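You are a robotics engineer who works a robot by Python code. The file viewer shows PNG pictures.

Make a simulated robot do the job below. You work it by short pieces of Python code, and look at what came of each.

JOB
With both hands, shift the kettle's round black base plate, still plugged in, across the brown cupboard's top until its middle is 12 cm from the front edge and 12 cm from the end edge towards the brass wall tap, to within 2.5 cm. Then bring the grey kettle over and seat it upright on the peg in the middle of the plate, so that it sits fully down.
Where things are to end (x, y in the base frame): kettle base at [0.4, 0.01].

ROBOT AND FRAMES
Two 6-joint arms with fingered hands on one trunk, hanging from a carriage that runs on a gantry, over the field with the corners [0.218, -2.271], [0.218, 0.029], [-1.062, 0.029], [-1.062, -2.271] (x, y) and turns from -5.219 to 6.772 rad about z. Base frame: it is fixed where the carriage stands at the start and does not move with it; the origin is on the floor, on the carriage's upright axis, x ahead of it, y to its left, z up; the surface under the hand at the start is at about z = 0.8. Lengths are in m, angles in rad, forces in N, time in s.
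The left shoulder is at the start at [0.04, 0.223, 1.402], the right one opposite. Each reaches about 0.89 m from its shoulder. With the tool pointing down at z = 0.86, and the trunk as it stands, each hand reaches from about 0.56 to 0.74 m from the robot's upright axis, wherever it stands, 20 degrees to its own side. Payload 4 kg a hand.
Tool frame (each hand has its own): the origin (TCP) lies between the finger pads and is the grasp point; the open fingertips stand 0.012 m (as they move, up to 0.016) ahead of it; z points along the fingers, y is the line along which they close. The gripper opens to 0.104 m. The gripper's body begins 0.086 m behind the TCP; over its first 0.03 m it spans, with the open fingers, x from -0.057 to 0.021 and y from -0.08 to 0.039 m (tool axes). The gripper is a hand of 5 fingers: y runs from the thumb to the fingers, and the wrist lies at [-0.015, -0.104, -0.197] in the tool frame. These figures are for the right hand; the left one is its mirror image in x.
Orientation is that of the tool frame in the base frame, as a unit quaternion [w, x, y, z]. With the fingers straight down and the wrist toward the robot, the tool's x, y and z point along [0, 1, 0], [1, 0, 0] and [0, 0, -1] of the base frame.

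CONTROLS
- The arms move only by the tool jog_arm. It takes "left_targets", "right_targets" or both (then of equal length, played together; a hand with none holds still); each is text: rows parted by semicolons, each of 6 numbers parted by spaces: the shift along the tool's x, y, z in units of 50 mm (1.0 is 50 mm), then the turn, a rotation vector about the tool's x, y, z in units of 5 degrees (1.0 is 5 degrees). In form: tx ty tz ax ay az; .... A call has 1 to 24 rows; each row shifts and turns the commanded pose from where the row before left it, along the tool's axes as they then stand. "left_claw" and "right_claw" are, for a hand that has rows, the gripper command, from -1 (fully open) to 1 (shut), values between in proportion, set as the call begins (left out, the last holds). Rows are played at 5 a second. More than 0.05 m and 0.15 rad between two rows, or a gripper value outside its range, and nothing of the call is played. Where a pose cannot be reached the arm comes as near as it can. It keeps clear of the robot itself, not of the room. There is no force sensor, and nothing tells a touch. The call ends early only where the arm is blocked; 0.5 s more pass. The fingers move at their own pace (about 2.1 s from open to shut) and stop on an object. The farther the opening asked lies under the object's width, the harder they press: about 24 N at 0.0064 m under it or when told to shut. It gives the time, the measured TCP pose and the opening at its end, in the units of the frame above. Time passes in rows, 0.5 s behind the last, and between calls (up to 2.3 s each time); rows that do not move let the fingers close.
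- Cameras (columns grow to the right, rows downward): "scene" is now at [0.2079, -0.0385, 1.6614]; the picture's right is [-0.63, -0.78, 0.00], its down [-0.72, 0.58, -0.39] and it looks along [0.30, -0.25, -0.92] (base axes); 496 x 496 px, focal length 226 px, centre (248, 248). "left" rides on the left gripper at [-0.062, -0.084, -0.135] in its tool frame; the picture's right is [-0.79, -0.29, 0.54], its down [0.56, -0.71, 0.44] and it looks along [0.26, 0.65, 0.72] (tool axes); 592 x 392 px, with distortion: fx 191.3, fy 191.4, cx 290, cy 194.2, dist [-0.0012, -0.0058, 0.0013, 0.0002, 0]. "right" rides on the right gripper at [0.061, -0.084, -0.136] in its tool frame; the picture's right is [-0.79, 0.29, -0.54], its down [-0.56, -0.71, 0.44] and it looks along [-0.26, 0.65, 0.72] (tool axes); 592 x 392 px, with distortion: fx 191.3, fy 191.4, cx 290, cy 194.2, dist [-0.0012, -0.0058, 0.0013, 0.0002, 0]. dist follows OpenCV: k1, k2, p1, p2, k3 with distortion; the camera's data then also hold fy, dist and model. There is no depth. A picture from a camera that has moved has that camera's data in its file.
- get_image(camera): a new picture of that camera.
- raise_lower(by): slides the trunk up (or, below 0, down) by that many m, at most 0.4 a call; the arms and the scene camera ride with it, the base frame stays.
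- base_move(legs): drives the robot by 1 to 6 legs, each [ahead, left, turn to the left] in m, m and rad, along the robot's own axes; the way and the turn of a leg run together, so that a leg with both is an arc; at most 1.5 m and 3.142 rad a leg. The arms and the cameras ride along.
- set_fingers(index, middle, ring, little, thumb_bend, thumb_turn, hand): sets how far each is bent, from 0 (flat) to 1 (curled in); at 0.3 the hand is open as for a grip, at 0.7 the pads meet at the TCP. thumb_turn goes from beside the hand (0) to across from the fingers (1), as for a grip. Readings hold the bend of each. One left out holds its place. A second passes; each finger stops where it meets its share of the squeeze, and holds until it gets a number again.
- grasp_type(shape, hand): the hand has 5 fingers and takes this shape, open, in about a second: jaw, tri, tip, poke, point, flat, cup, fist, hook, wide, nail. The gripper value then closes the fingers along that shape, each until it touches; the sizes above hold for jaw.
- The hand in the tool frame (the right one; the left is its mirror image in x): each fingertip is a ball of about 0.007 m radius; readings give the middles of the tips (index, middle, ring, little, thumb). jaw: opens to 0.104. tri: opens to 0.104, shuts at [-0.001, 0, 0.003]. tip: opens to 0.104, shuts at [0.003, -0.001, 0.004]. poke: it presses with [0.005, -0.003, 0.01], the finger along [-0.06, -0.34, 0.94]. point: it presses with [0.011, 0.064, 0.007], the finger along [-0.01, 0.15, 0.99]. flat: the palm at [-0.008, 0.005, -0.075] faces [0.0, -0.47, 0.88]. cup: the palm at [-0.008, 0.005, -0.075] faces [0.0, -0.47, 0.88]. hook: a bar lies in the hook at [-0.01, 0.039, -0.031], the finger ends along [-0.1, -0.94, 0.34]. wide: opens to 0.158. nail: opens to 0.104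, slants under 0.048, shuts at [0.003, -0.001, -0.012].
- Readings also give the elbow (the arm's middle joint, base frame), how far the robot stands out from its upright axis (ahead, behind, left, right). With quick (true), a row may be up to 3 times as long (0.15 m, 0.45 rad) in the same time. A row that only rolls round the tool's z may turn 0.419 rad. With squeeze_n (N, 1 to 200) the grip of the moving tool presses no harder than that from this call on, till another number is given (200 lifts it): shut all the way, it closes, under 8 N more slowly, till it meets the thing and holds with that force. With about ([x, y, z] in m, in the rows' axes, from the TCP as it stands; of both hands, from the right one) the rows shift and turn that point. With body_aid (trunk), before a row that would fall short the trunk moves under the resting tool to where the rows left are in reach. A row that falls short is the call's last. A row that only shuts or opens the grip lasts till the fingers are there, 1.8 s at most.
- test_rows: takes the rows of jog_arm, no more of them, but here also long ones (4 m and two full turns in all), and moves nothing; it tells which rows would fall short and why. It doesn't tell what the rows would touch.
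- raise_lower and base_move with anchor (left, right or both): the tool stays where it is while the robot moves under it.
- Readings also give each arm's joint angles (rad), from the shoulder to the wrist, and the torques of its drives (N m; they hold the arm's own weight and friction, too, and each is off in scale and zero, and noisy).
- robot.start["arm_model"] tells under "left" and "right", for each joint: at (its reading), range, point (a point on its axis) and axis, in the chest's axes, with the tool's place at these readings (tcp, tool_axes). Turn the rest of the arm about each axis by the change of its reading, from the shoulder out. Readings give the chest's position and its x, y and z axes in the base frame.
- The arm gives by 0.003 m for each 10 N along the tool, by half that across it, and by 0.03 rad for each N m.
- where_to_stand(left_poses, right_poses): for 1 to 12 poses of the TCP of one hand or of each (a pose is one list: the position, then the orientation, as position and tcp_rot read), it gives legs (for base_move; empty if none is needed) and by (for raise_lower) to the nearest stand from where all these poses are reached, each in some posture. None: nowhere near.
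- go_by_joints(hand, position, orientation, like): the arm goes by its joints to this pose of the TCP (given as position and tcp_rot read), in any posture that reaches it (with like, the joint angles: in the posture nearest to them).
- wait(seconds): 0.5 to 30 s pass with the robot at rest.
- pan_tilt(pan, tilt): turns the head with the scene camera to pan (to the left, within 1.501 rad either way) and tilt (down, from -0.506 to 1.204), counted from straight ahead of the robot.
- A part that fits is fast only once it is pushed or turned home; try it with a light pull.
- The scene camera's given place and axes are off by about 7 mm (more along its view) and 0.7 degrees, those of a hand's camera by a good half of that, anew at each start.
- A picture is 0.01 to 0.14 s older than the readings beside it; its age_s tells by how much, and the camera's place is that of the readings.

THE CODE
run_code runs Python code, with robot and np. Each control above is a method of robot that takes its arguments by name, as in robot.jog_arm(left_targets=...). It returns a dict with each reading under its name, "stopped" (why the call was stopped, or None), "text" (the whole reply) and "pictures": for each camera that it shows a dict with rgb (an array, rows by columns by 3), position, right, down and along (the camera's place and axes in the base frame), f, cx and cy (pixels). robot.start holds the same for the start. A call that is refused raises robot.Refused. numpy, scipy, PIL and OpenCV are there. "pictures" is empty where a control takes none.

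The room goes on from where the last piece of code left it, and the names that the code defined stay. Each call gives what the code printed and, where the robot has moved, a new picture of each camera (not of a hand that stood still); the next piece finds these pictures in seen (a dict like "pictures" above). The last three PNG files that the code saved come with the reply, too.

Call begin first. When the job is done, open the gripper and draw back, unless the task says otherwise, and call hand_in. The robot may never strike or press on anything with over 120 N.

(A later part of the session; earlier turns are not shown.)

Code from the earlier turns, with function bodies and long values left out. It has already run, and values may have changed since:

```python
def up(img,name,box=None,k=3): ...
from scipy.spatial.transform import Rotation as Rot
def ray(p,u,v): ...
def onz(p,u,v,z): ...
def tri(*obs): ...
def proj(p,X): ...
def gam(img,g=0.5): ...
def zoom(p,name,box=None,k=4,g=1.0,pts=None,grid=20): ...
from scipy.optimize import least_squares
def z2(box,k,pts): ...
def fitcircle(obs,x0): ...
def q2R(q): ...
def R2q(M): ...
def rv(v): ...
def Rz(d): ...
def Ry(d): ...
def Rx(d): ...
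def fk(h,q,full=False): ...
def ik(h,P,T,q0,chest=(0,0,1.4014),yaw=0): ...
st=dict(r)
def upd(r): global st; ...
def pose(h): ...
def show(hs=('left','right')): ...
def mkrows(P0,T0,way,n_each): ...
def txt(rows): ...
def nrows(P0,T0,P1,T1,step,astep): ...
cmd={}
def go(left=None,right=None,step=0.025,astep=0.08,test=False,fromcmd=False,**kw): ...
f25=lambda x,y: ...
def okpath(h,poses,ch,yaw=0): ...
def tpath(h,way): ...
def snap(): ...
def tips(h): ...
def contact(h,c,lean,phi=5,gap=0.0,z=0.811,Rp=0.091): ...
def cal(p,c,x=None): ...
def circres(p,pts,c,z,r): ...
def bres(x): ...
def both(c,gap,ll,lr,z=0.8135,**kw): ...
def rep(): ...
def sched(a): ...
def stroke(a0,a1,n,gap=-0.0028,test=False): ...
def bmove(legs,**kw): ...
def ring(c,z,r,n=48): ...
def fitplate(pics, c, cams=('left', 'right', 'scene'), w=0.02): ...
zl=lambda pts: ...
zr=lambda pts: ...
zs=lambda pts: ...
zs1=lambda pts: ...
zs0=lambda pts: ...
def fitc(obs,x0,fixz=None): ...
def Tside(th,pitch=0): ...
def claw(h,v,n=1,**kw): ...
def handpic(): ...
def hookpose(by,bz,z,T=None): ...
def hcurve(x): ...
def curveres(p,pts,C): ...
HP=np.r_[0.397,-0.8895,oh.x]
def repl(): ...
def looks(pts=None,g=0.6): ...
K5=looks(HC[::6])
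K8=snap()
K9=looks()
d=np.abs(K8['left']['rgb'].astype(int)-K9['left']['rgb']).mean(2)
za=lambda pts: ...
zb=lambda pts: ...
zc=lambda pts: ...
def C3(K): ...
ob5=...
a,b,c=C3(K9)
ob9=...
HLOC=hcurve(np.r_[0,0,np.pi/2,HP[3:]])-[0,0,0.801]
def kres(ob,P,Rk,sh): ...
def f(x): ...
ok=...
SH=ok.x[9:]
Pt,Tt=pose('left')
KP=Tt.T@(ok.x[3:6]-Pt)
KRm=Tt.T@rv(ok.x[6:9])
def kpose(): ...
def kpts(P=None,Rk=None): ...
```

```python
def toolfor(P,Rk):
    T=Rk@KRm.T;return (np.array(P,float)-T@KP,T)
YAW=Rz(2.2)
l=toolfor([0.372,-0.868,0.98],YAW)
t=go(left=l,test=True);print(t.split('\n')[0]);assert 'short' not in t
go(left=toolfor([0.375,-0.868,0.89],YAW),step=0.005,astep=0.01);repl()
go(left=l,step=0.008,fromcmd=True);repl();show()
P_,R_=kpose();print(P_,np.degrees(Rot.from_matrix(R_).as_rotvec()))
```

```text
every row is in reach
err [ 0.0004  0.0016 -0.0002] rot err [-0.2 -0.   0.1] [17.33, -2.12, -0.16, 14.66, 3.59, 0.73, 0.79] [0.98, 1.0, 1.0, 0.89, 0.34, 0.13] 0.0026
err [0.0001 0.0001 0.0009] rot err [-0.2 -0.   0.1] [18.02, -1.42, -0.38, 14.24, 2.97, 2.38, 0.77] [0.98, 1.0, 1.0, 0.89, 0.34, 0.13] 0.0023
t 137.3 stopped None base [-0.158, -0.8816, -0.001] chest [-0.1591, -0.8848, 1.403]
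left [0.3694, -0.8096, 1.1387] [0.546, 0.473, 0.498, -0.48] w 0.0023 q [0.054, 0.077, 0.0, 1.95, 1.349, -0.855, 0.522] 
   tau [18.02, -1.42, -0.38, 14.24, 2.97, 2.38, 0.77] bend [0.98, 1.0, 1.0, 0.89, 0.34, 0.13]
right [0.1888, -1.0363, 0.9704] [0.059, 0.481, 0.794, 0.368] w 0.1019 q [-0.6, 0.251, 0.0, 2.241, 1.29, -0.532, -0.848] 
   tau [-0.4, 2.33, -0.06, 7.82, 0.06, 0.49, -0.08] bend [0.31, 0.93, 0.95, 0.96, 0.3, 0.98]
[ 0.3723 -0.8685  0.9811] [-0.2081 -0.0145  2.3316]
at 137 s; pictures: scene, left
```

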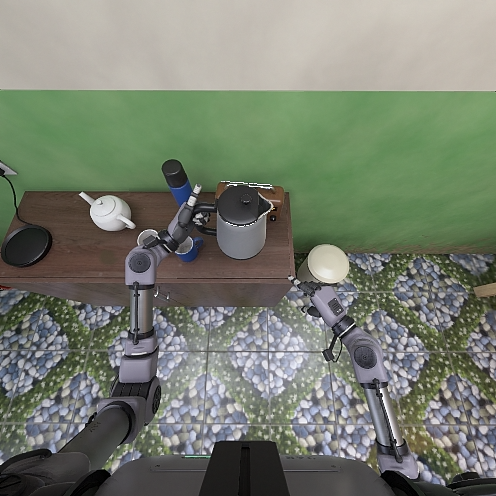

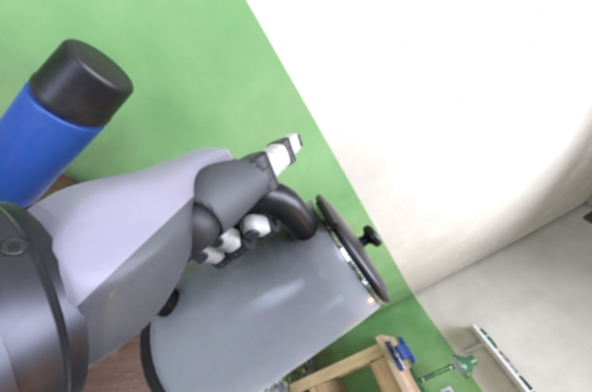

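```python
Q0=snap()
bmove([[0,0.25,0]]);repl();Q1=snap()
d=np.abs(Q0['left']['rgb'].astype(int)-Q1['left']['rgb']).mean(2);print(d[230:330,170:340].mean())
zoom(Q1['left'],'a.png',(120,100,440,392),3,0.6)
if st['left_bend'][0]>0.9 and not st['stopped']:
    bmove([[0,0.62,0]]);repl();show()
print(kpose()[0])
```

```text
err [0.0003 0.0002 0.0017] rot err [-0.3  0.  -0. ] [17.37, -1.62, -0.59, 14.28, 2.98, 2.3, 0.81] [0.98, 1.0, 1.0, 0.89, 0.34, 0.13] 0.0022
5.2312352941176465
err [-0.001  -0.0043  0.0014] rot err [-0.1 -0.  -0.4] [17.56, -2.43, -0.34, 14.55, 2.96, 2.19, 0.88] [0.98, 1.0, 1.0, 0.9, 0.34, 0.13] 0.0022
t 142.7 stopped None base [-0.1552, -0.0224, -0.001] chest [-0.1566, -0.0203, 1.4018]
left [0.3708, 0.0505, 1.138] [0.543, 0.476, 0.496, -0.482] w 0.0022 q [0.056, 0.079, 0.0, 1.95, 1.351, -0.855, 0.522] 
   tau [17.56, -2.43, -0.34, 14.55, 2.96, 2.19, 0.88] bend [0.98, 1.0, 1.0, 0.9, 0.34, 0.13]
right [0.1894, -0.1762, 0.9692] [0.061, 0.486, 0.79, 0.369] w 0.1019 q [-0.6, 0.251, 0.0, 2.241, 1.29, -0.532, -0.848] 
   tau [-0.45, 2.62, 0.06, 7.79, 0.01, 0.52, -0.1] bend [0.31, 0.93, 0.95, 0.96, 0.3, 0.98]
[ 0.3731 -0.0081  0.9803]
at 143 s; pictures: scene, right, left, a.png
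```

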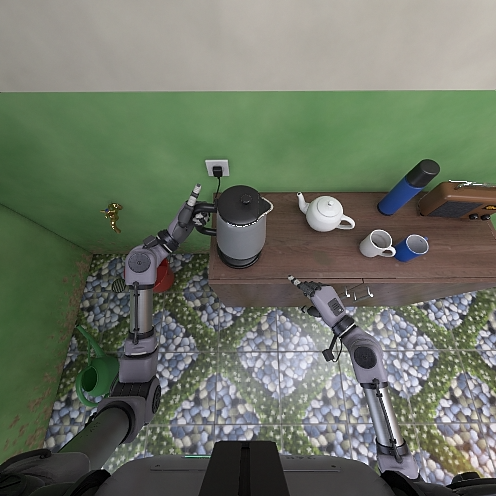

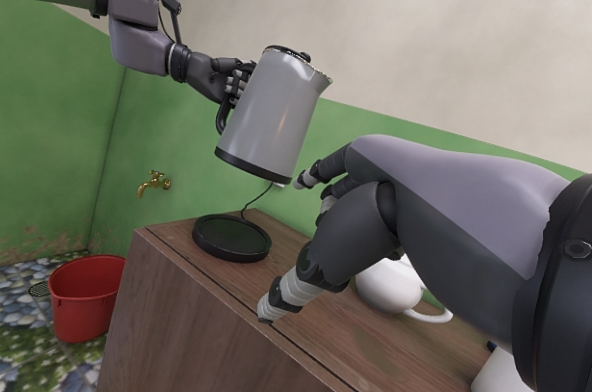

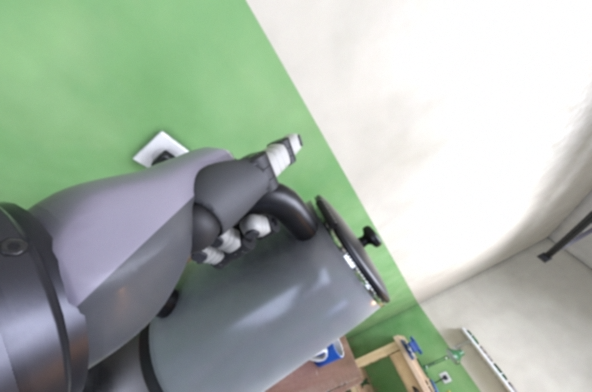

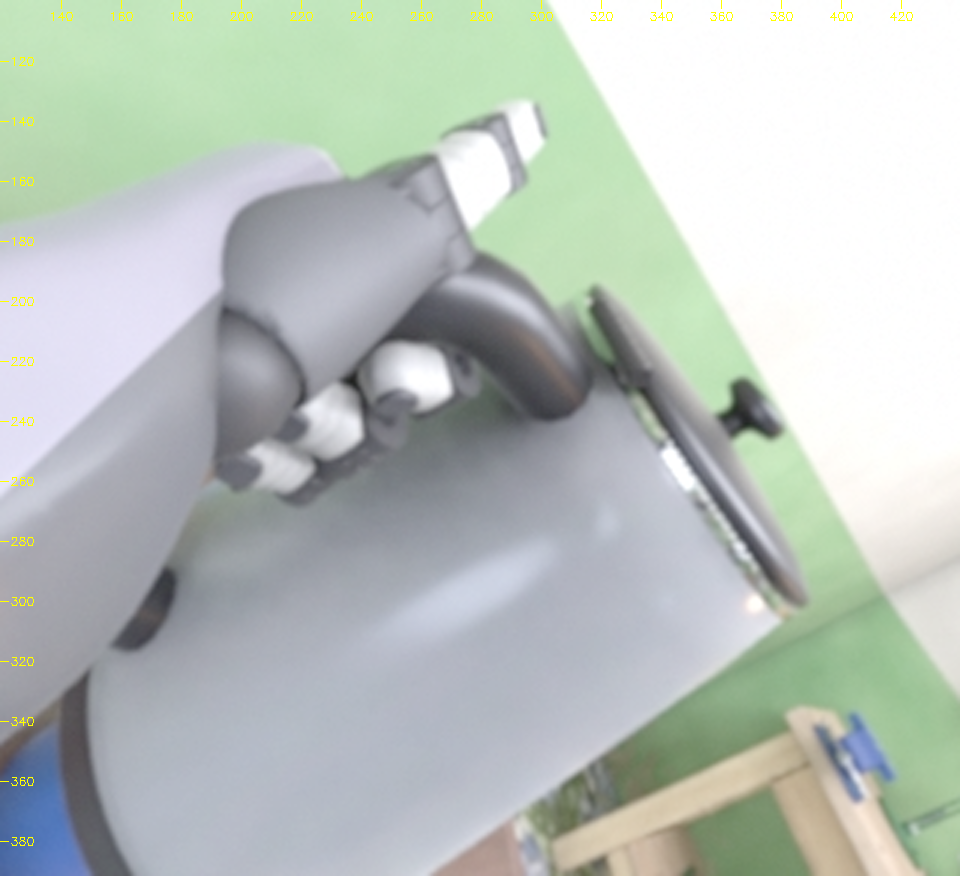

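```python
PC=np.array([0.404,0.011])
Q2=snap();print(fitplate(Q2,PC,('right',),0.012))
l=toolfor([PC[0],PC[1],0.865],YAW)
t=tpath('left',[l,toolfor([PC[0],PC[1],0.81],YAW)]);print(t);assert 'short' not in t
go(left=toolfor([PC[0],PC[1],0.94],YAW),step=0.008,astep=0.02)
go(left=l,step=0.006,fromcmd=True);repl()
def ppts(c=None):
    c=PC if c is None else c
    return np.r_[ring(c,0.8235,0.09,60),ring(c,0.801,0.089,60)]
def looks2(pts=None,g=0.6):
    K=snap()
    zoom(cal(K['right'],'right'),'a.png',(170,100,320,280),7,g,grid=10,pts=pts)
    zoom(cal(K['left'],'left'),'b.png',(120,100,440,392),4,g,grid=20,pts=pts)
    zoom(cal(K['scene'],'scene'),'c.png',(180,180,290,285),10,g,grid=10,pts=pts)
    return K
Q3=looks2(np.r_[kpts(),ppts()],0.5)
```

```text
{'right': array([0.39 , 0.003])}
every row is in reach
err [ 0.0015 -0.0035 -0.0007] rot err [ 0.3 -0.1  0. ] [20.57, -0.42, -0.7, 14.61, 4.0, 0.18, 0.86] [0.98, 1.0, 1.0, 0.9, 0.34, 0.13] 0.0023
at 147 s; pictures: scene, left, a.png, b.png, c.png
```

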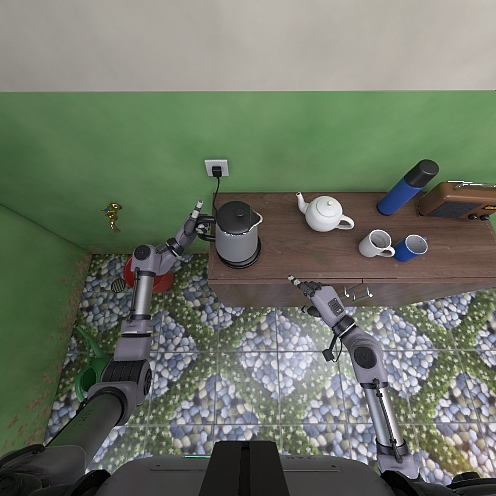

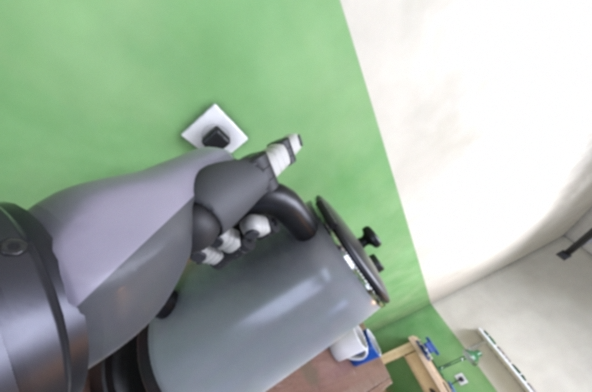

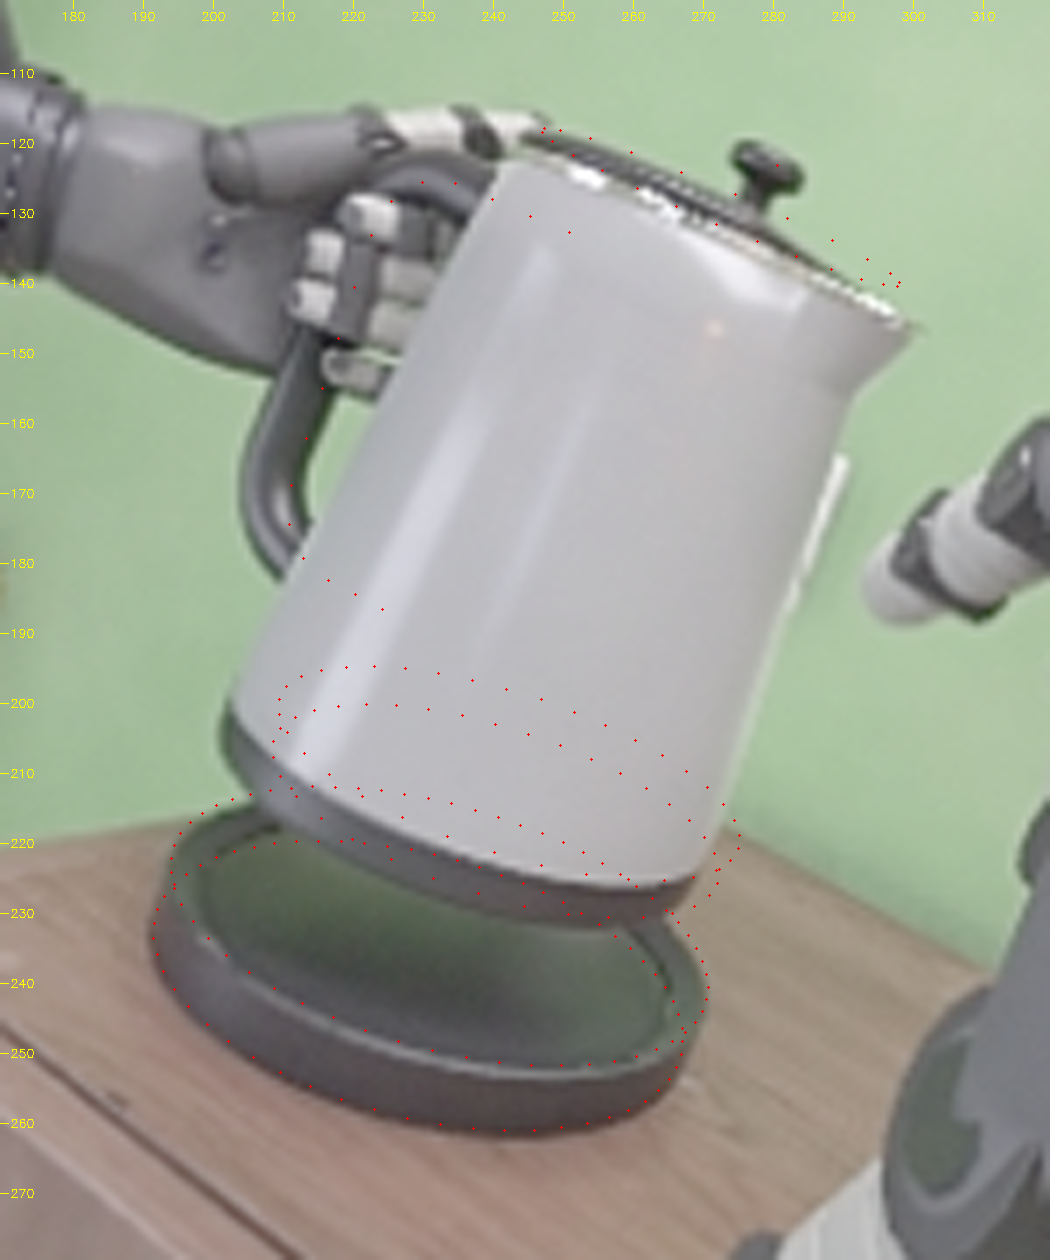

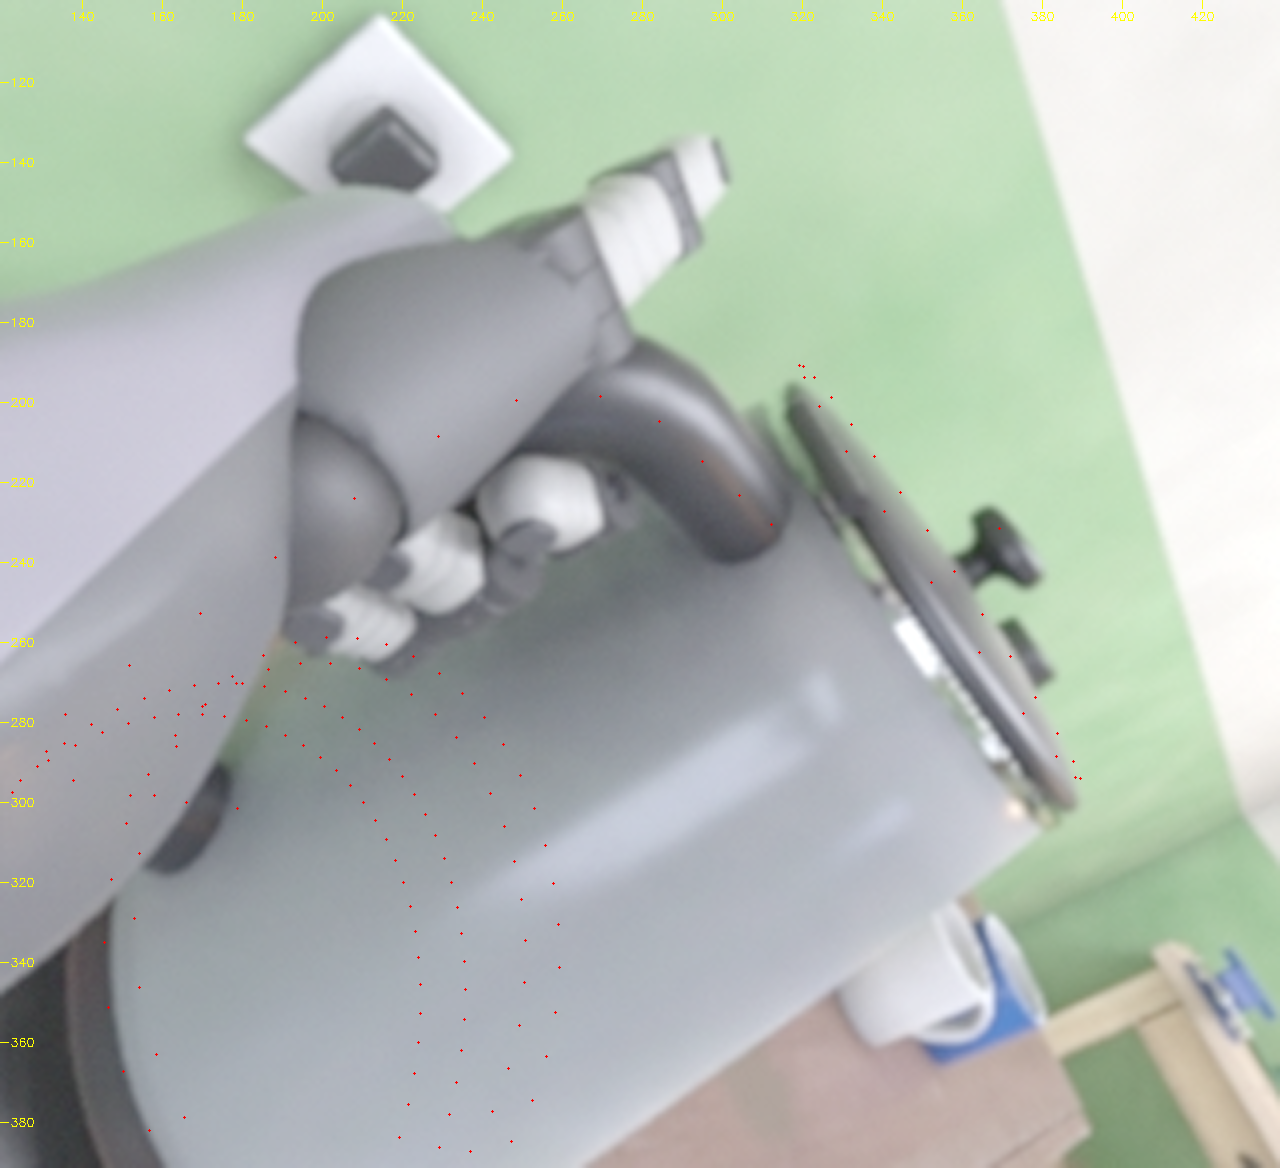

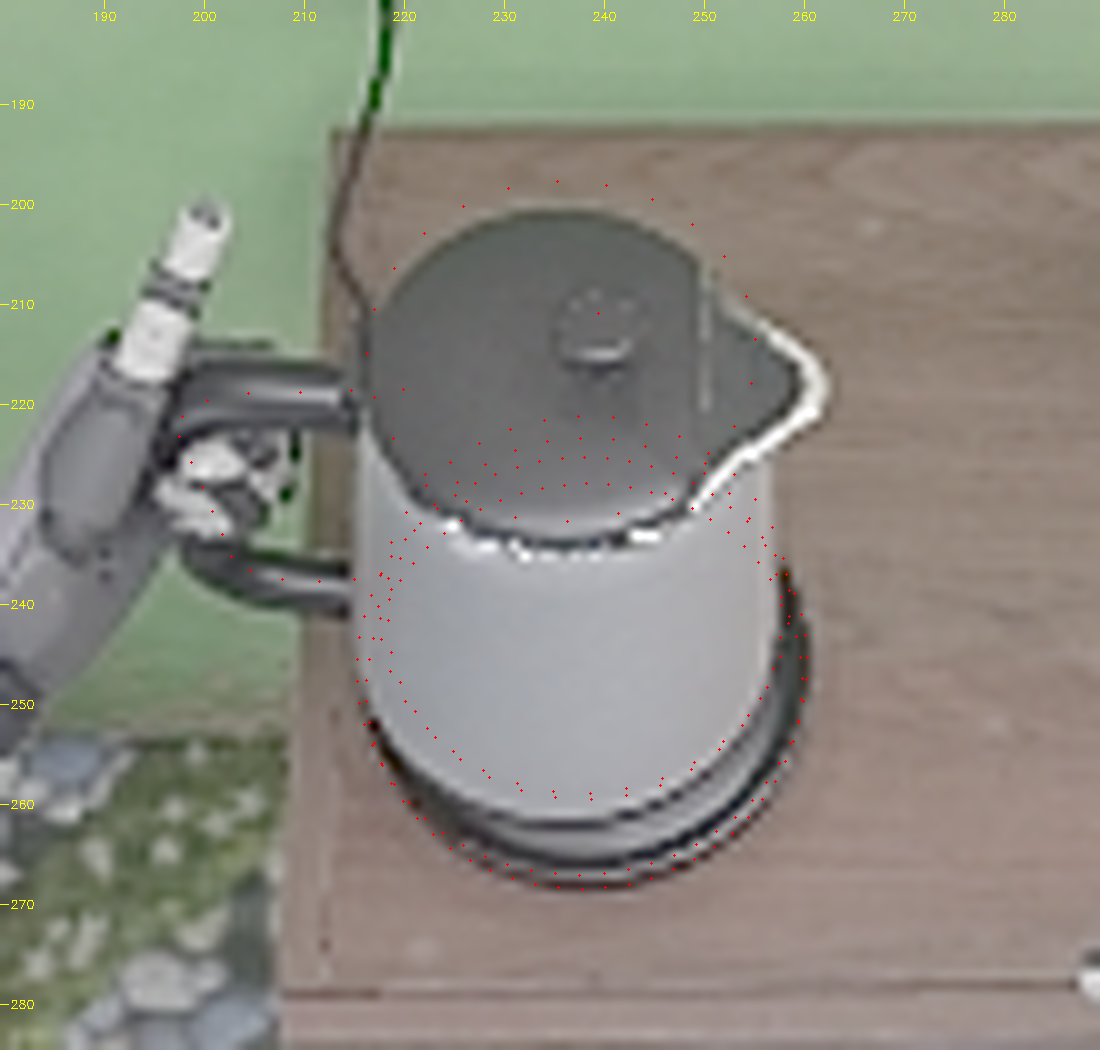

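```python
ya=lambda pts:z2((170,100),7,pts);yc=lambda pts:z2((180,180),10,pts)
a,b,c=C3(Q3)
obq=dict(band=[(a,ya([(229,703),(265,748),(340,797),(440,842),(540,875),(620,887),(690,879)])),(b,zb([(112,920),(116,1010),(135,1100),(165,1165)]))],
 foot=[(a,ya([(222,750),(255,795),(330,845),(430,890),(530,920),(600,928),(665,915)])),(b,zb([(66,970),(72,1060),(100,1150)])),(c,yc([(490,820),(560,830),(640,817),(720,770)]))],
 sil=[(a,ya([(500,170),(420,325),(330,495),(240,680),(852,400),(810,520),(760,680),(705,855)])),(b,zb([(1040,832),(900,932),(750,1045),(600,1155)])),(c,yc([(358,460),(352,620),(773,480),(782,600)]))],
 lid=[(c,yc([(365,360),(410,270),(480,222),(570,210),(660,235),(400,480),(470,530),(560,548),(650,530)]))],
 knob=[(a,ya([(770,163)])),(b,zb([(1010,543)])),(c,yc([(600,325)]))],
 handle=[(a,ya([(305,375),(275,470),(278,530),(298,560),(470,195)])),(b,zb([(660,405),(740,505)])),(c,yc([(330,397),(240,395),(310,595)]))])
def kfit(ob):
    P_,R_=kpose()
    o=least_squares(lambda x:np.array(kres(ob,x[:3],rv(x[3:]),SH)),np.r_[P_,Rot.from_matrix(R_).as_rotvec()],x_scale=[.003]*3+[.02]*3,loss='soft_l1')
    print('kettle',o.x[:3],np.degrees(o.x[3:]),np.std(o.fun),'pred',P_);return o.x[:3],rv(o.x[3:])
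Pk,Rk=kfit(obq)
pb=[(a,ya([(150,940),(190,1012),(280,1080),(400,1122),(520,1137),(620,1118),(675,1070)])),(c,yc([(420,815),(490,870),(580,890),(670,875),(750,820)]))]
pt=[(a,ya([(175,850),(200,817),(250,801),(706,985),(680,925)])),(c,yc([(811,660)]))]
op=least_squares(lambda x:np.concatenate([circres(p,q,x[:2],0.801+x[2],0.089) for p,q in pb]+[circres(p,q,x[:2],0.8235+x[2],0.09) for p,q in pt]),[.404,.011,0],x_scale=0.003);print('plate',op.x,op.fun.round(1))
Pt,Tt=pose('left');KP=Tt.T@(Pk-Pt);KRm=Tt.T@Rk;print(KP)
```

```text
kettle [0.3952 0.0129 0.8632] [ 1.472   1.468  -0.2444] 1.010875049760421 pred [0.4059 0.0082 0.864 ]
plate [ 0.4035  0.01   -0.0012] [ 0.4 -0.2  0.2 -0.   0.1 -0.1 -0.3 -0.4 -0.1 -0.1  0.1  0.  -0.2  0.2
 -0.4 -0.2  0.4  0.2]
[ 0.1606 -0.0188  0.0442]
at 147 s; pictures: none, as the robot has not moved
```

```python
PC=op.x[:2].copy();YAW=np.eye(3)
go(left=toolfor([PC[0],PC[1],0.858],YAW),step=0.003,astep=0.008);repl()
go(left=toolfor([PC[0],PC[1],0.833],YAW),step=0.003,fromcmd=True);repl();print(kpose()[0])
Q4=looks2(np.r_[kpts(),ppts()],0.5)
```

```text
err [0.     0.0003 0.0004] rot err [-0.2  0.3 -0.3] [20.41, -0.58, -0.1, 14.3, 3.94, -0.32, 0.83] [0.98, 1.0, 1.0, 0.9, 0.34, 0.13] 0.0023
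err [-0.0018  0.0019 -0.0008] rot err [-0.3  0.2 -0.4] [20.81, -0.11, -0.45, 13.68, 4.15, -0.83, 0.79] [0.98, 1.0, 1.0, 0.9, 0.34, 0.13] 0.0023
[0.4007 0.0111 0.8326]
at 151 s; pictures: scene, left, a.png, b.png, c.png
```

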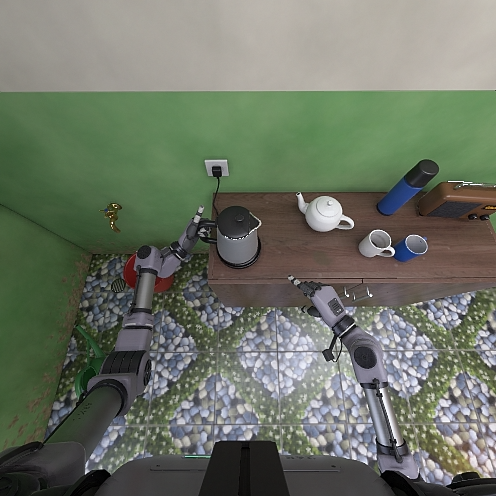

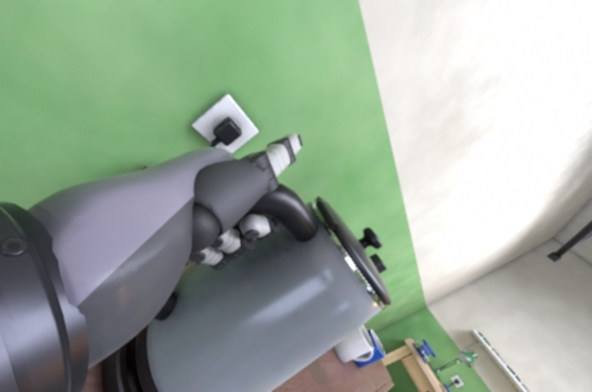

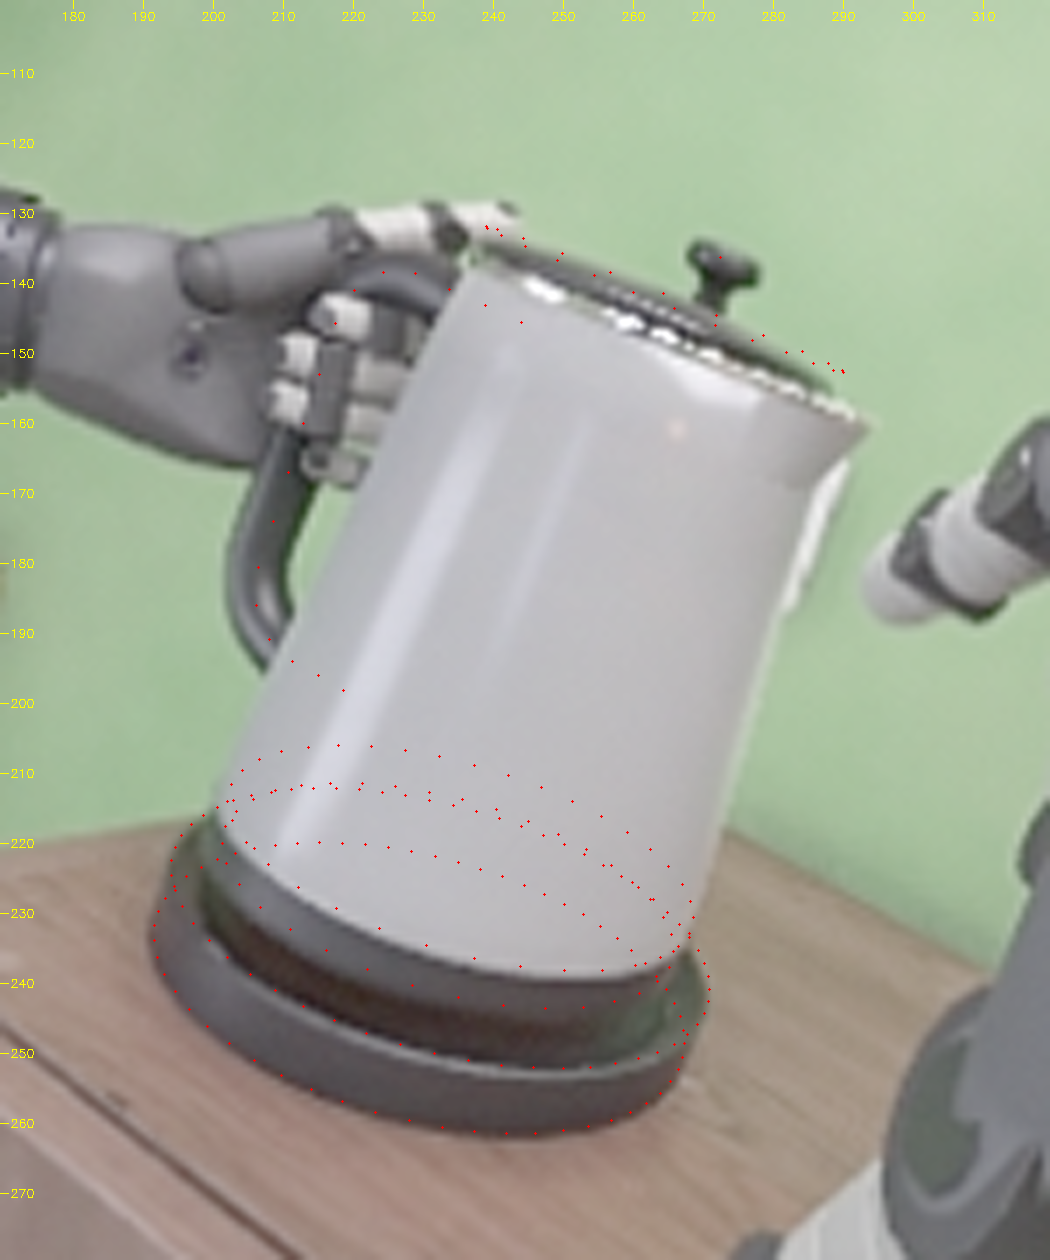

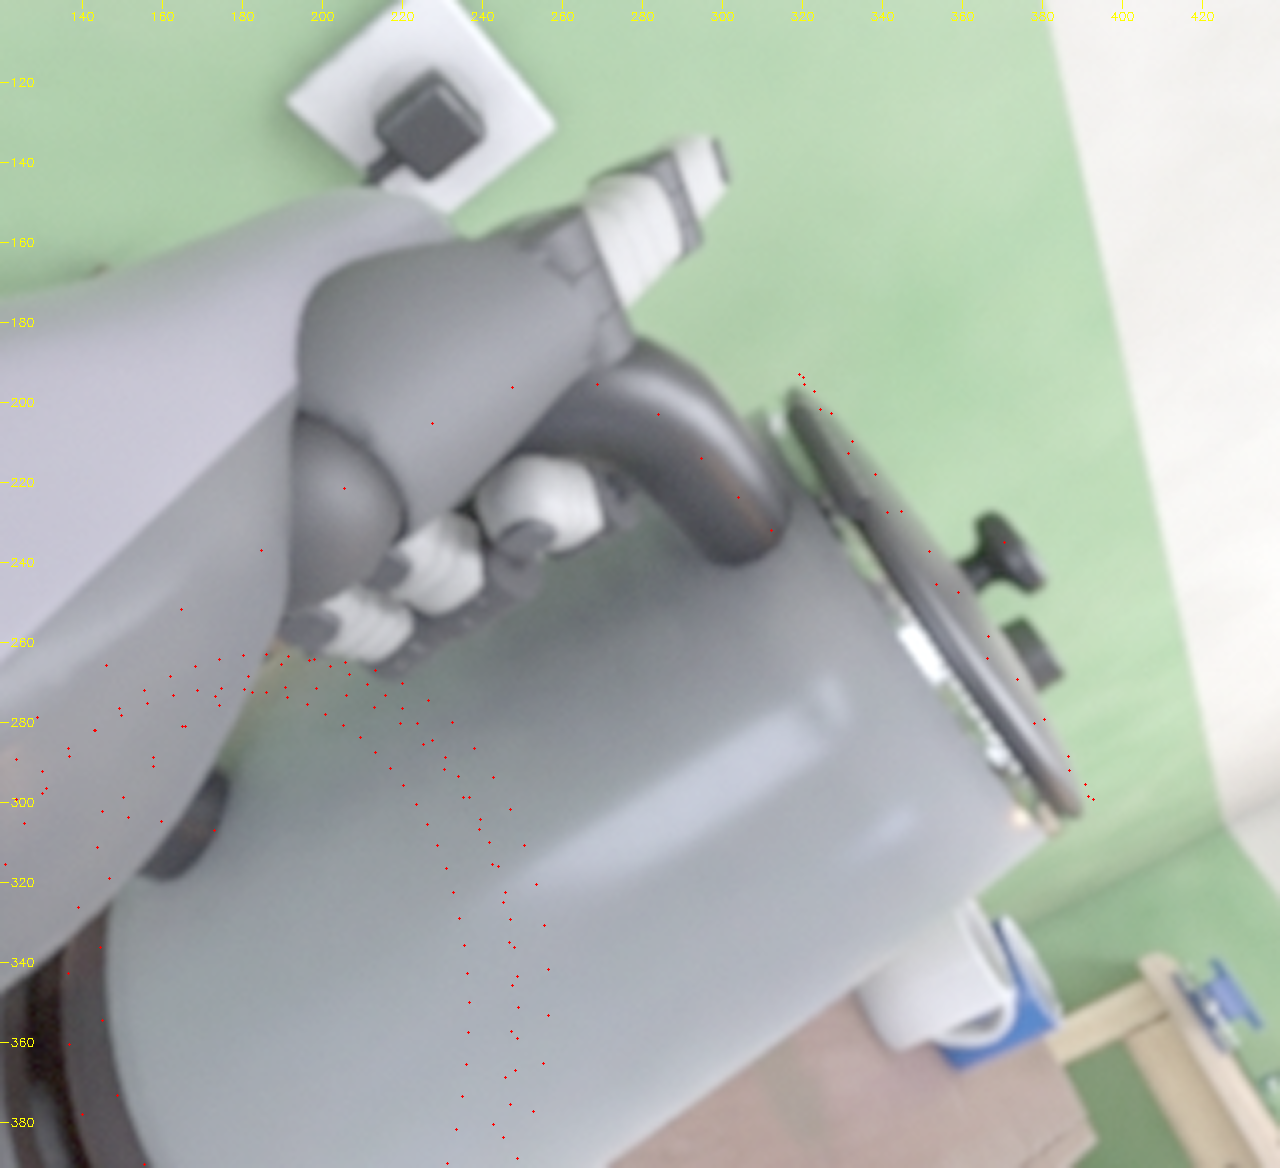

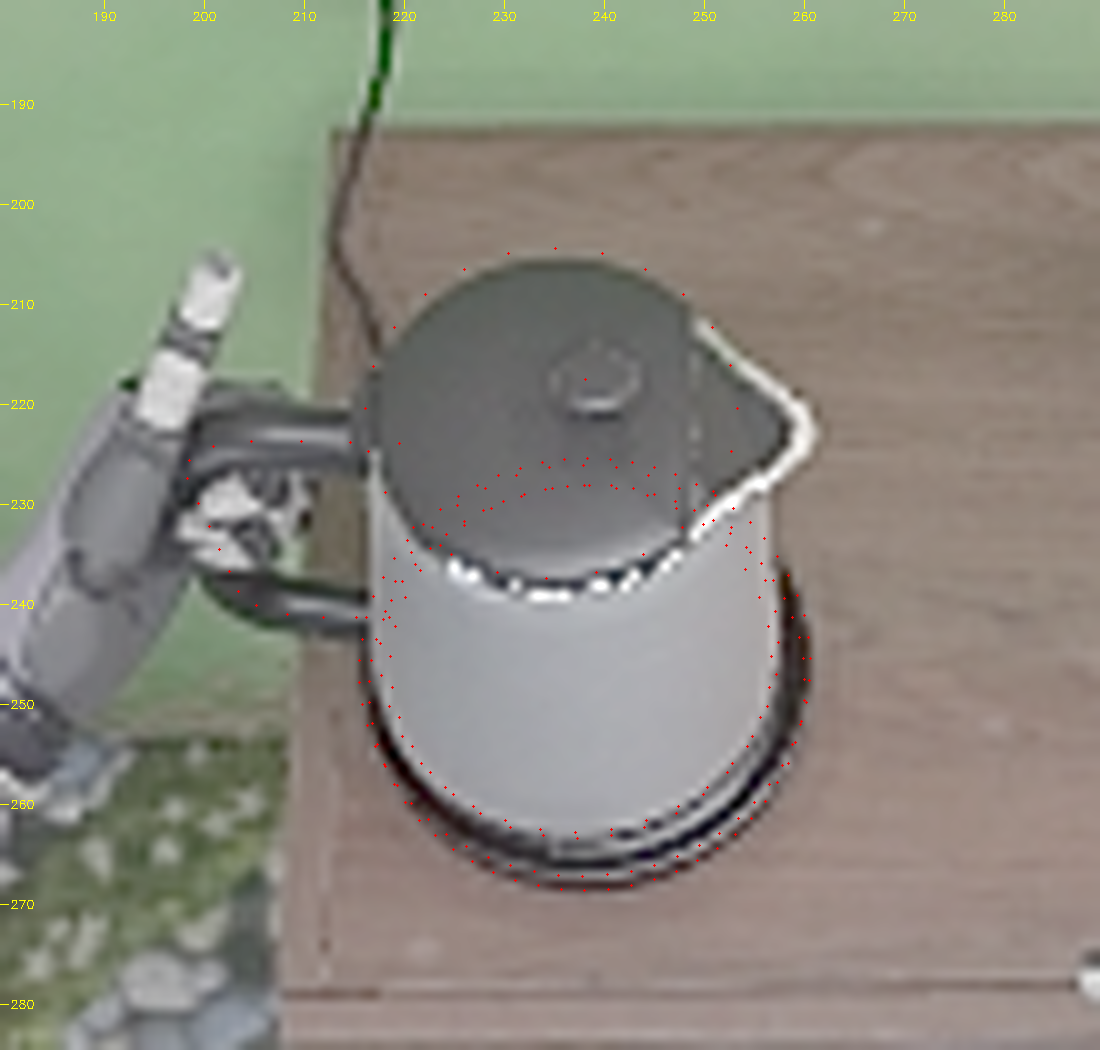

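```python
a,b,c=C3(Q4)
obq=dict(band=[(a,ya([(213,812),(235,850),(300,897),(400,942),(500,970),(590,980),(670,962)])),(b,zb([(108,920),(111,1010),(128,1100),(155,1165)]))],
 foot=[(a,ya([(198,850),(230,900),(300,948),(400,990),(500,1014),(580,1018)])),(b,zb([(62,960),(66,1060),(92,1150)])),(c,yc([(500,835),(570,847),(650,835),(730,785)]))],
 sil=[(a,ya([(470,270),(380,440),(300,620),(222,795),(812,490),(780,620),(730,800),(690,925)])),(b,zb([(1045,838),(900,943),(750,1055),(620,1155)])),(c,yc([(370,490),(370,630),(772,500),(780,620)]))],
 lid=[(c,yc([(370,400),(410,320),(480,272),(560,258),(660,285),(400,520),(470,572),(550,590),(640,572)]))],
 knob=[(a,ya([(724,262)])),(b,zb([(1012,549)])),(c,yc([(597,377)]))],
 handle=[(a,ya([(275,480),(255,570),(262,625),(278,648),(420,290)])),(b,zb([(660,407),(740,508)])),(c,yc([(330,440),(250,438),(320,612)]))])
Pk,Rk=kfit(obq)
# right+scene only, as for the plate
ob2={k:[x for x in v if x[0] is not b] for k,v in obq.items()};Pk2,Rk2=kfit(ob2)
print('offset to plate',Pk[:2]-PC,Pk2[:2]-PC)
```

```text
kettle [0.3978 0.0098 0.8318] [-0.01    0.7557 -1.2259] 0.971185591930026 pred [0.4007 0.0111 0.8326]
kettle [0.395  0.0098 0.8316] [-0.0632  1.205  -1.8255] 0.5360352733160996 pred [0.4007 0.0111 0.8326]
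offset to plate [-0.0056 -0.0003] [-0.0085 -0.0002]
at 151 s; pictures: none, as the robot has not moved
```

```python
Pt,Tt=pose('left');KP=Tt.T@((Pk+Pk2)/2-Pt);KRm=Tt.T@Rk;YAW=Rz(-1.2)
go(left=toolfor([PC[0],PC[1],0.830],YAW),step=0.002,astep=0.005);repl();print(kpose()[0])
Q5=snap()
for z in (0.825,0.821,0.818,0.815,0.812):
    go(left=toolfor([PC[0],PC[1],z],YAW),step=0.0015,fromcmd=True);print(z,kpose()[0]);repl()
    if st['left_joint torques'][4]<3.0: break
Q6=looks2(np.r_[kpts(),ppts()],0.5)
```

```text
err [ 0.0011 -0.0003 -0.0004] rot err [ 0.1 -0.4  0.4] [20.56, -1.02, -0.33, 13.54, 4.27, -0.9, 0.86] [0.99, 1.0, 1.0, 0.9, 0.34, 0.13] 0.0018
[0.4059 0.0101 0.8294]
0.825 [0.4047 0.0097 0.8257]
err [-0.     -0.0005  0.0008] rot err [ 0.1 -0.3  0.4] [20.96, -0.79, -0.6, 13.9, 4.16, -1.0, 0.85] [0.99, 1.0, 1.0, 0.9, 0.34, 0.13] 0.0018
0.821 [0.4061 0.0081 0.8212]
err [ 0.0014 -0.0021  0.0003] rot err [ 0.1 -0.3  0.4] [21.08, -0.12, -0.55, 13.53, 4.33, -1.13, 0.83] [0.99, 1.0, 1.0, 0.9, 0.34, 0.13] 0.0018
0.818 [0.406  0.0093 0.818 ]
err [ 0.0013 -0.0009  0.0001] rot err [ 0.1 -0.3  0.4] [21.51, -0.85, -0.43, 13.3, 4.32, -1.22, 0.83] [0.99, 1.0, 1.0, 0.9, 0.34, 0.13] 0.0018
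0.815 [0.4059 0.0082 0.8173]
err [ 0.0016 -0.0012  0.0021] rot err [-0.2 -0.2  0.5] [19.85, 0.21, -0.35, 12.34, 3.61, -1.17, 0.59] [0.99, 1.0, 1.0, 0.9, 0.34, 0.13] 0.0018
0.812 [0.4076 0.0082 0.8158]
err [ 0.0034 -0.0016  0.0038] rot err [-0.  -0.1  0.5] [15.18, 0.79, -0.51, 9.65, 2.04, -0.62, 0.28] [0.99, 1.0, 1.0, 0.9, 0.34, 0.13] 0.0018
at 156 s; pictures: scene, left, a.png, b.png, c.png
```

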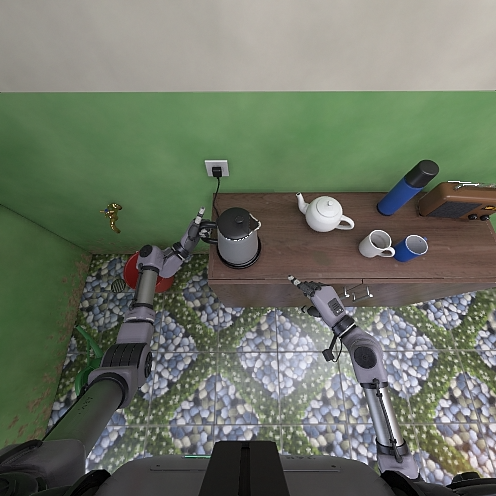

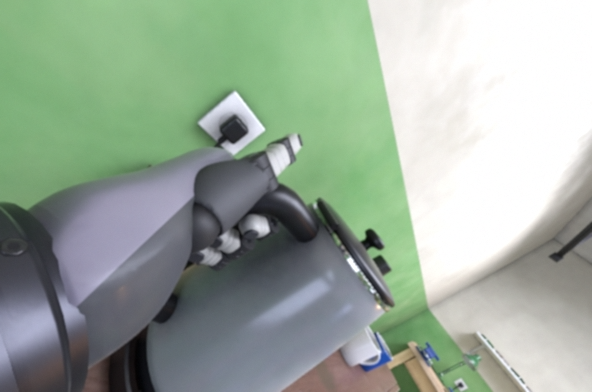

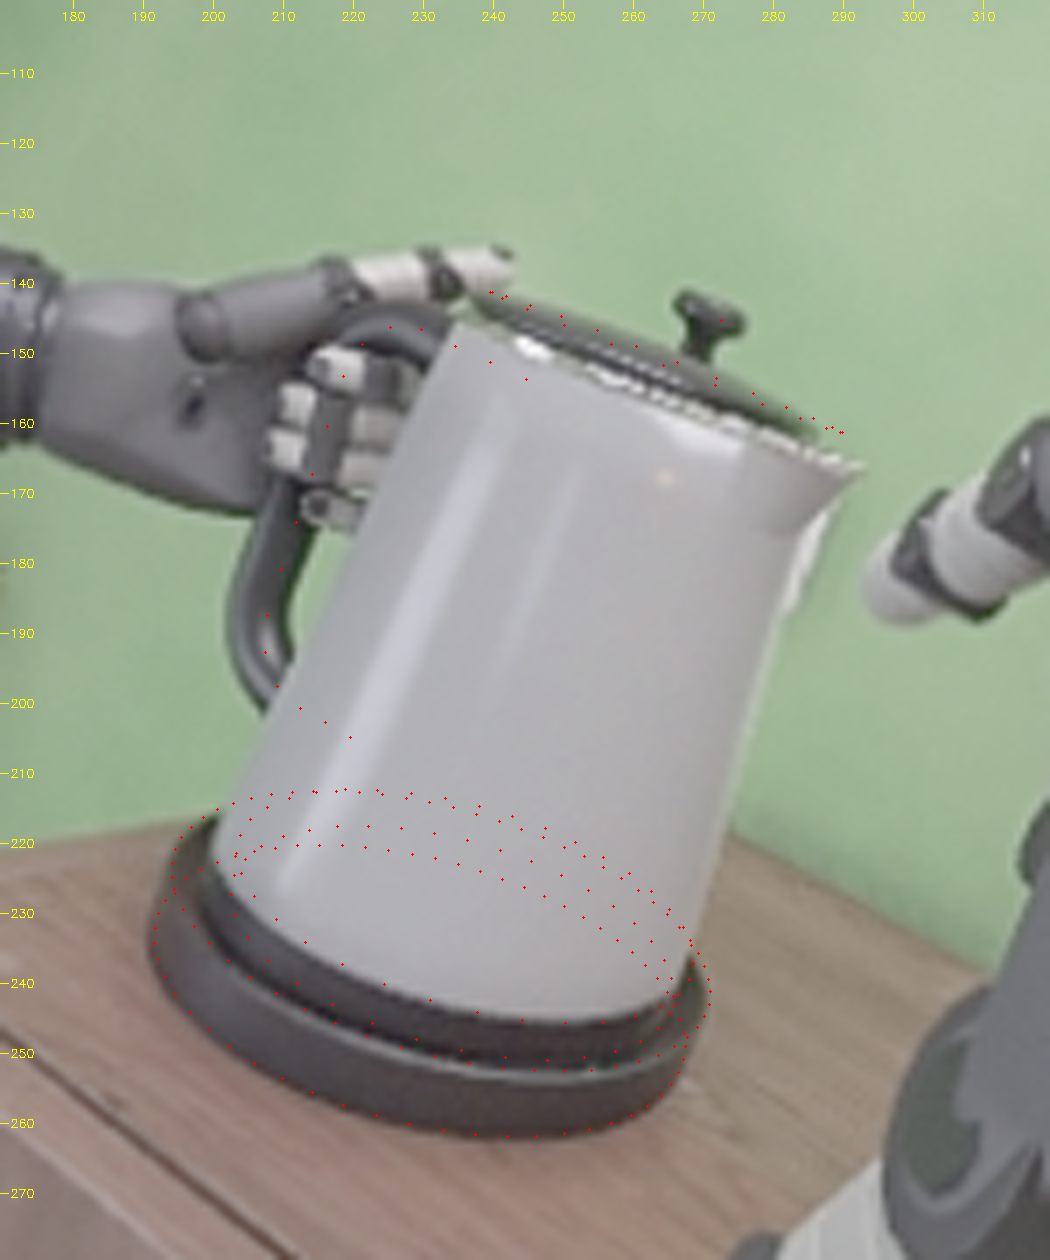

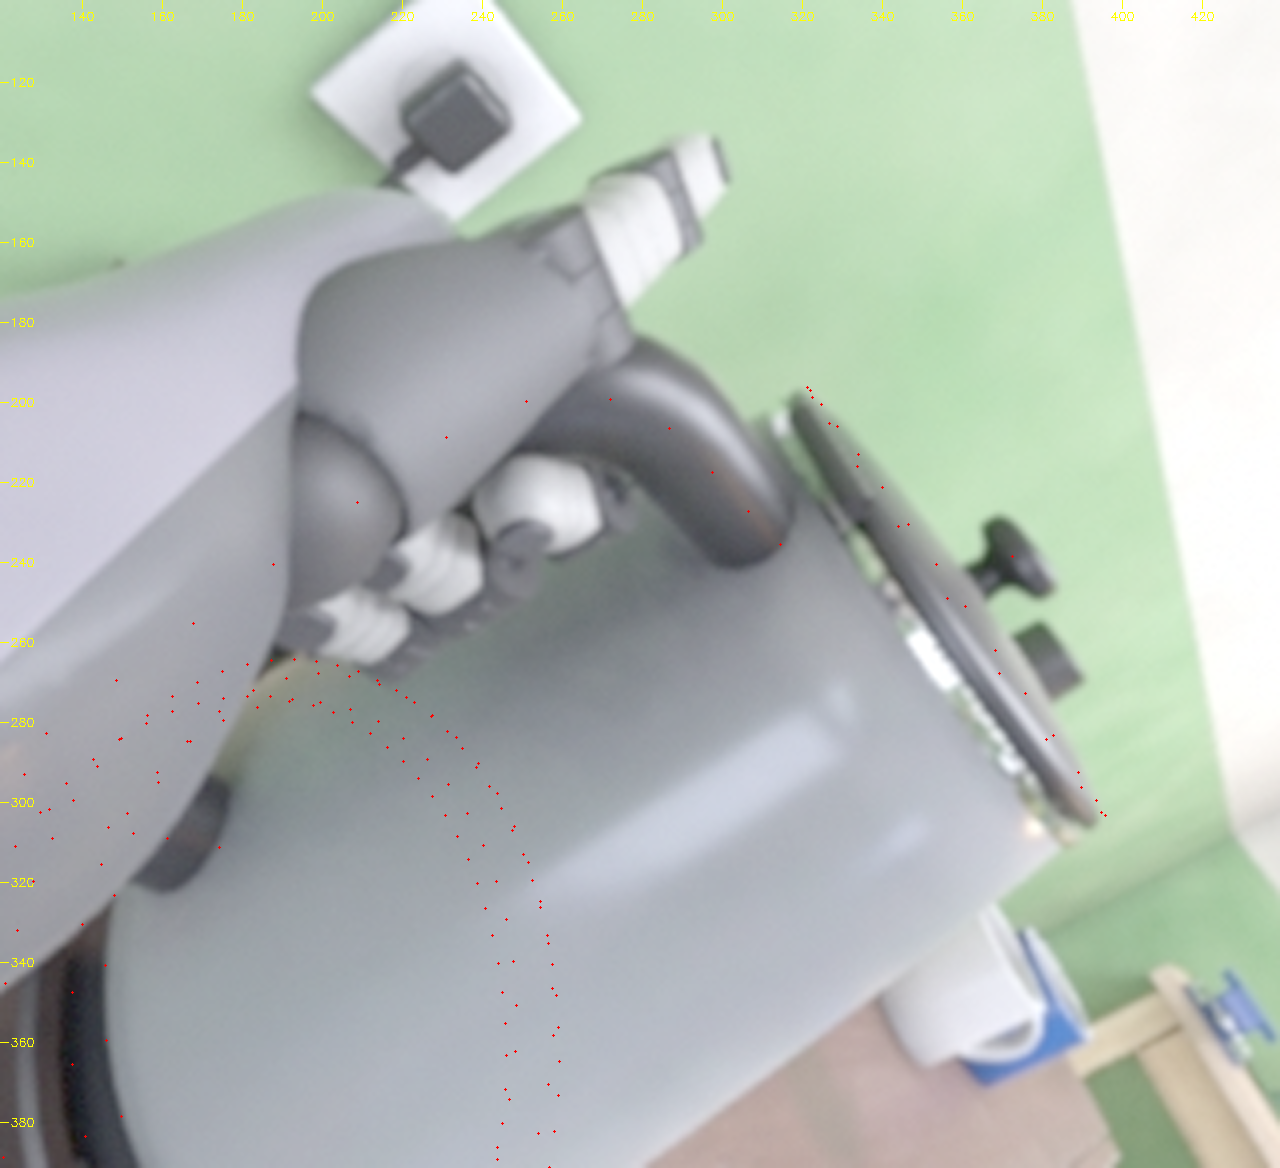

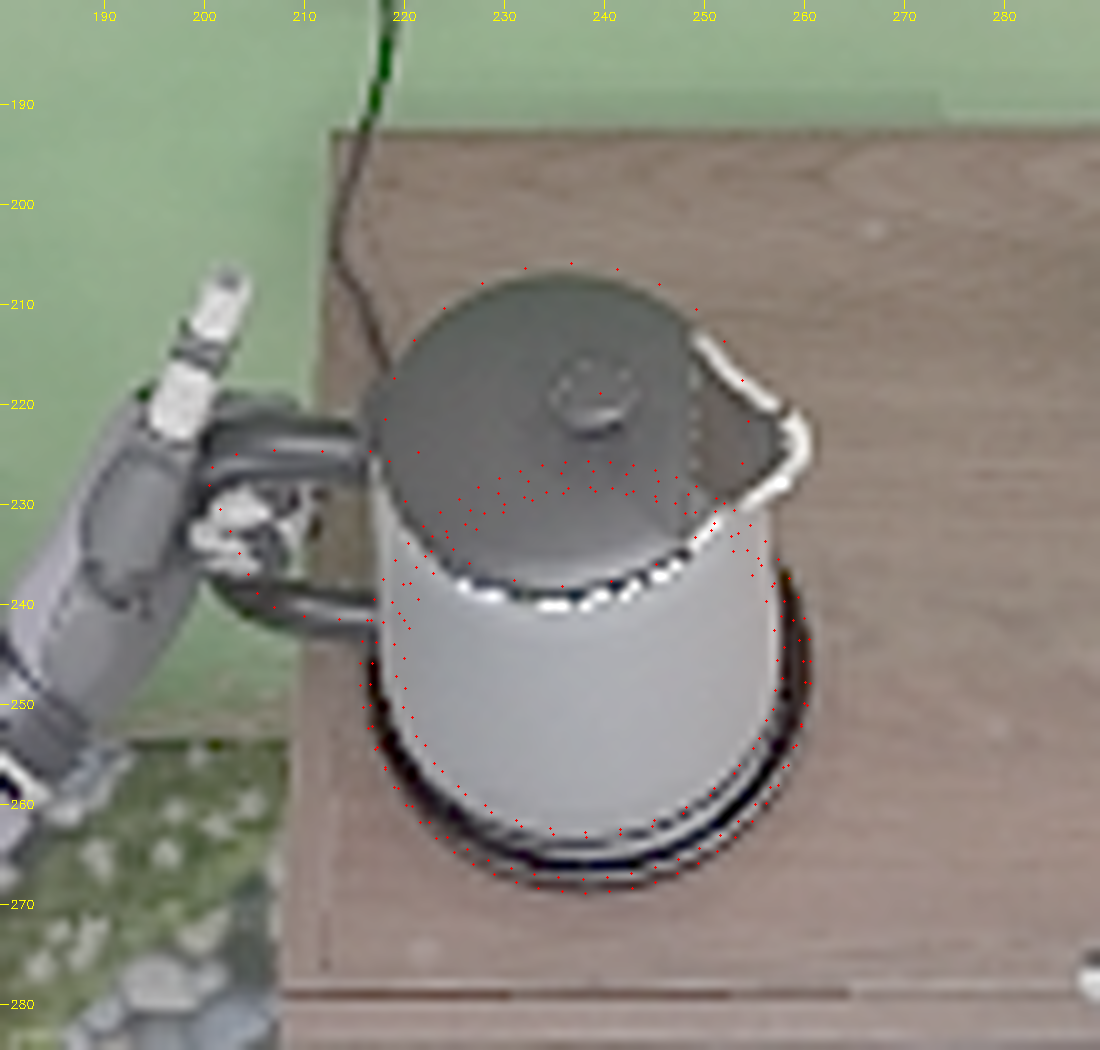

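```python
go(left=(cmd['left'][0]+[0,0,-0.0012],cmd['left'][1]),step=0.001,fromcmd=True);repl()
def bar_in_tool(Pk=None,Rk=None):
    if Pk is None: Pk,Rk=kpose()
    Pt,Tt=pose('left')
    return [(Tt.T@(Pk+Rk@np.array(v)-Pt)).round(4) for v in ([0,0.1236,0.15],[0,0.1236,0.10],[0,0,0.13])]
print(bar_in_tool())
claw('left',0.4,6);repl();print(st['left_fingertips'])
Q7=looks2(None,0.5)
```

```text
err [ 0.0032 -0.0006  0.005 ] rot err [ 0.1 -0.   0.7] [12.32, 0.67, -0.36, 7.26, 0.98, -0.08, 0.09] [0.99, 1.0, 1.0, 0.9, 0.34, 0.12] 0.0018
[array([ 0.003 ,  0.0013, -0.065 ]), array([ 0.0527, -0.0023, -0.0692]), array([ 0.0321, -0.0138,  0.0558])]
err [ 0.0022 -0.0005  0.0022] rot err [ 0.7 -0.1  0. ] [11.78, 1.42, -0.21, 6.92, 0.69, -0.14, -0.03] [0.86, 0.84, 0.85, 0.87, 0.78, 0.13] 0.0121
[[-0.0062, 0.0078, -0.0415], [0.0099, 0.0078, -0.0372], [0.0265, 0.0038, -0.042], [0.0443, 0.0011, -0.0537], [-0.0475, 0.0483, -0.0428]]
at 159 s; pictures: scene, left, a.png, b.png, c.png
```

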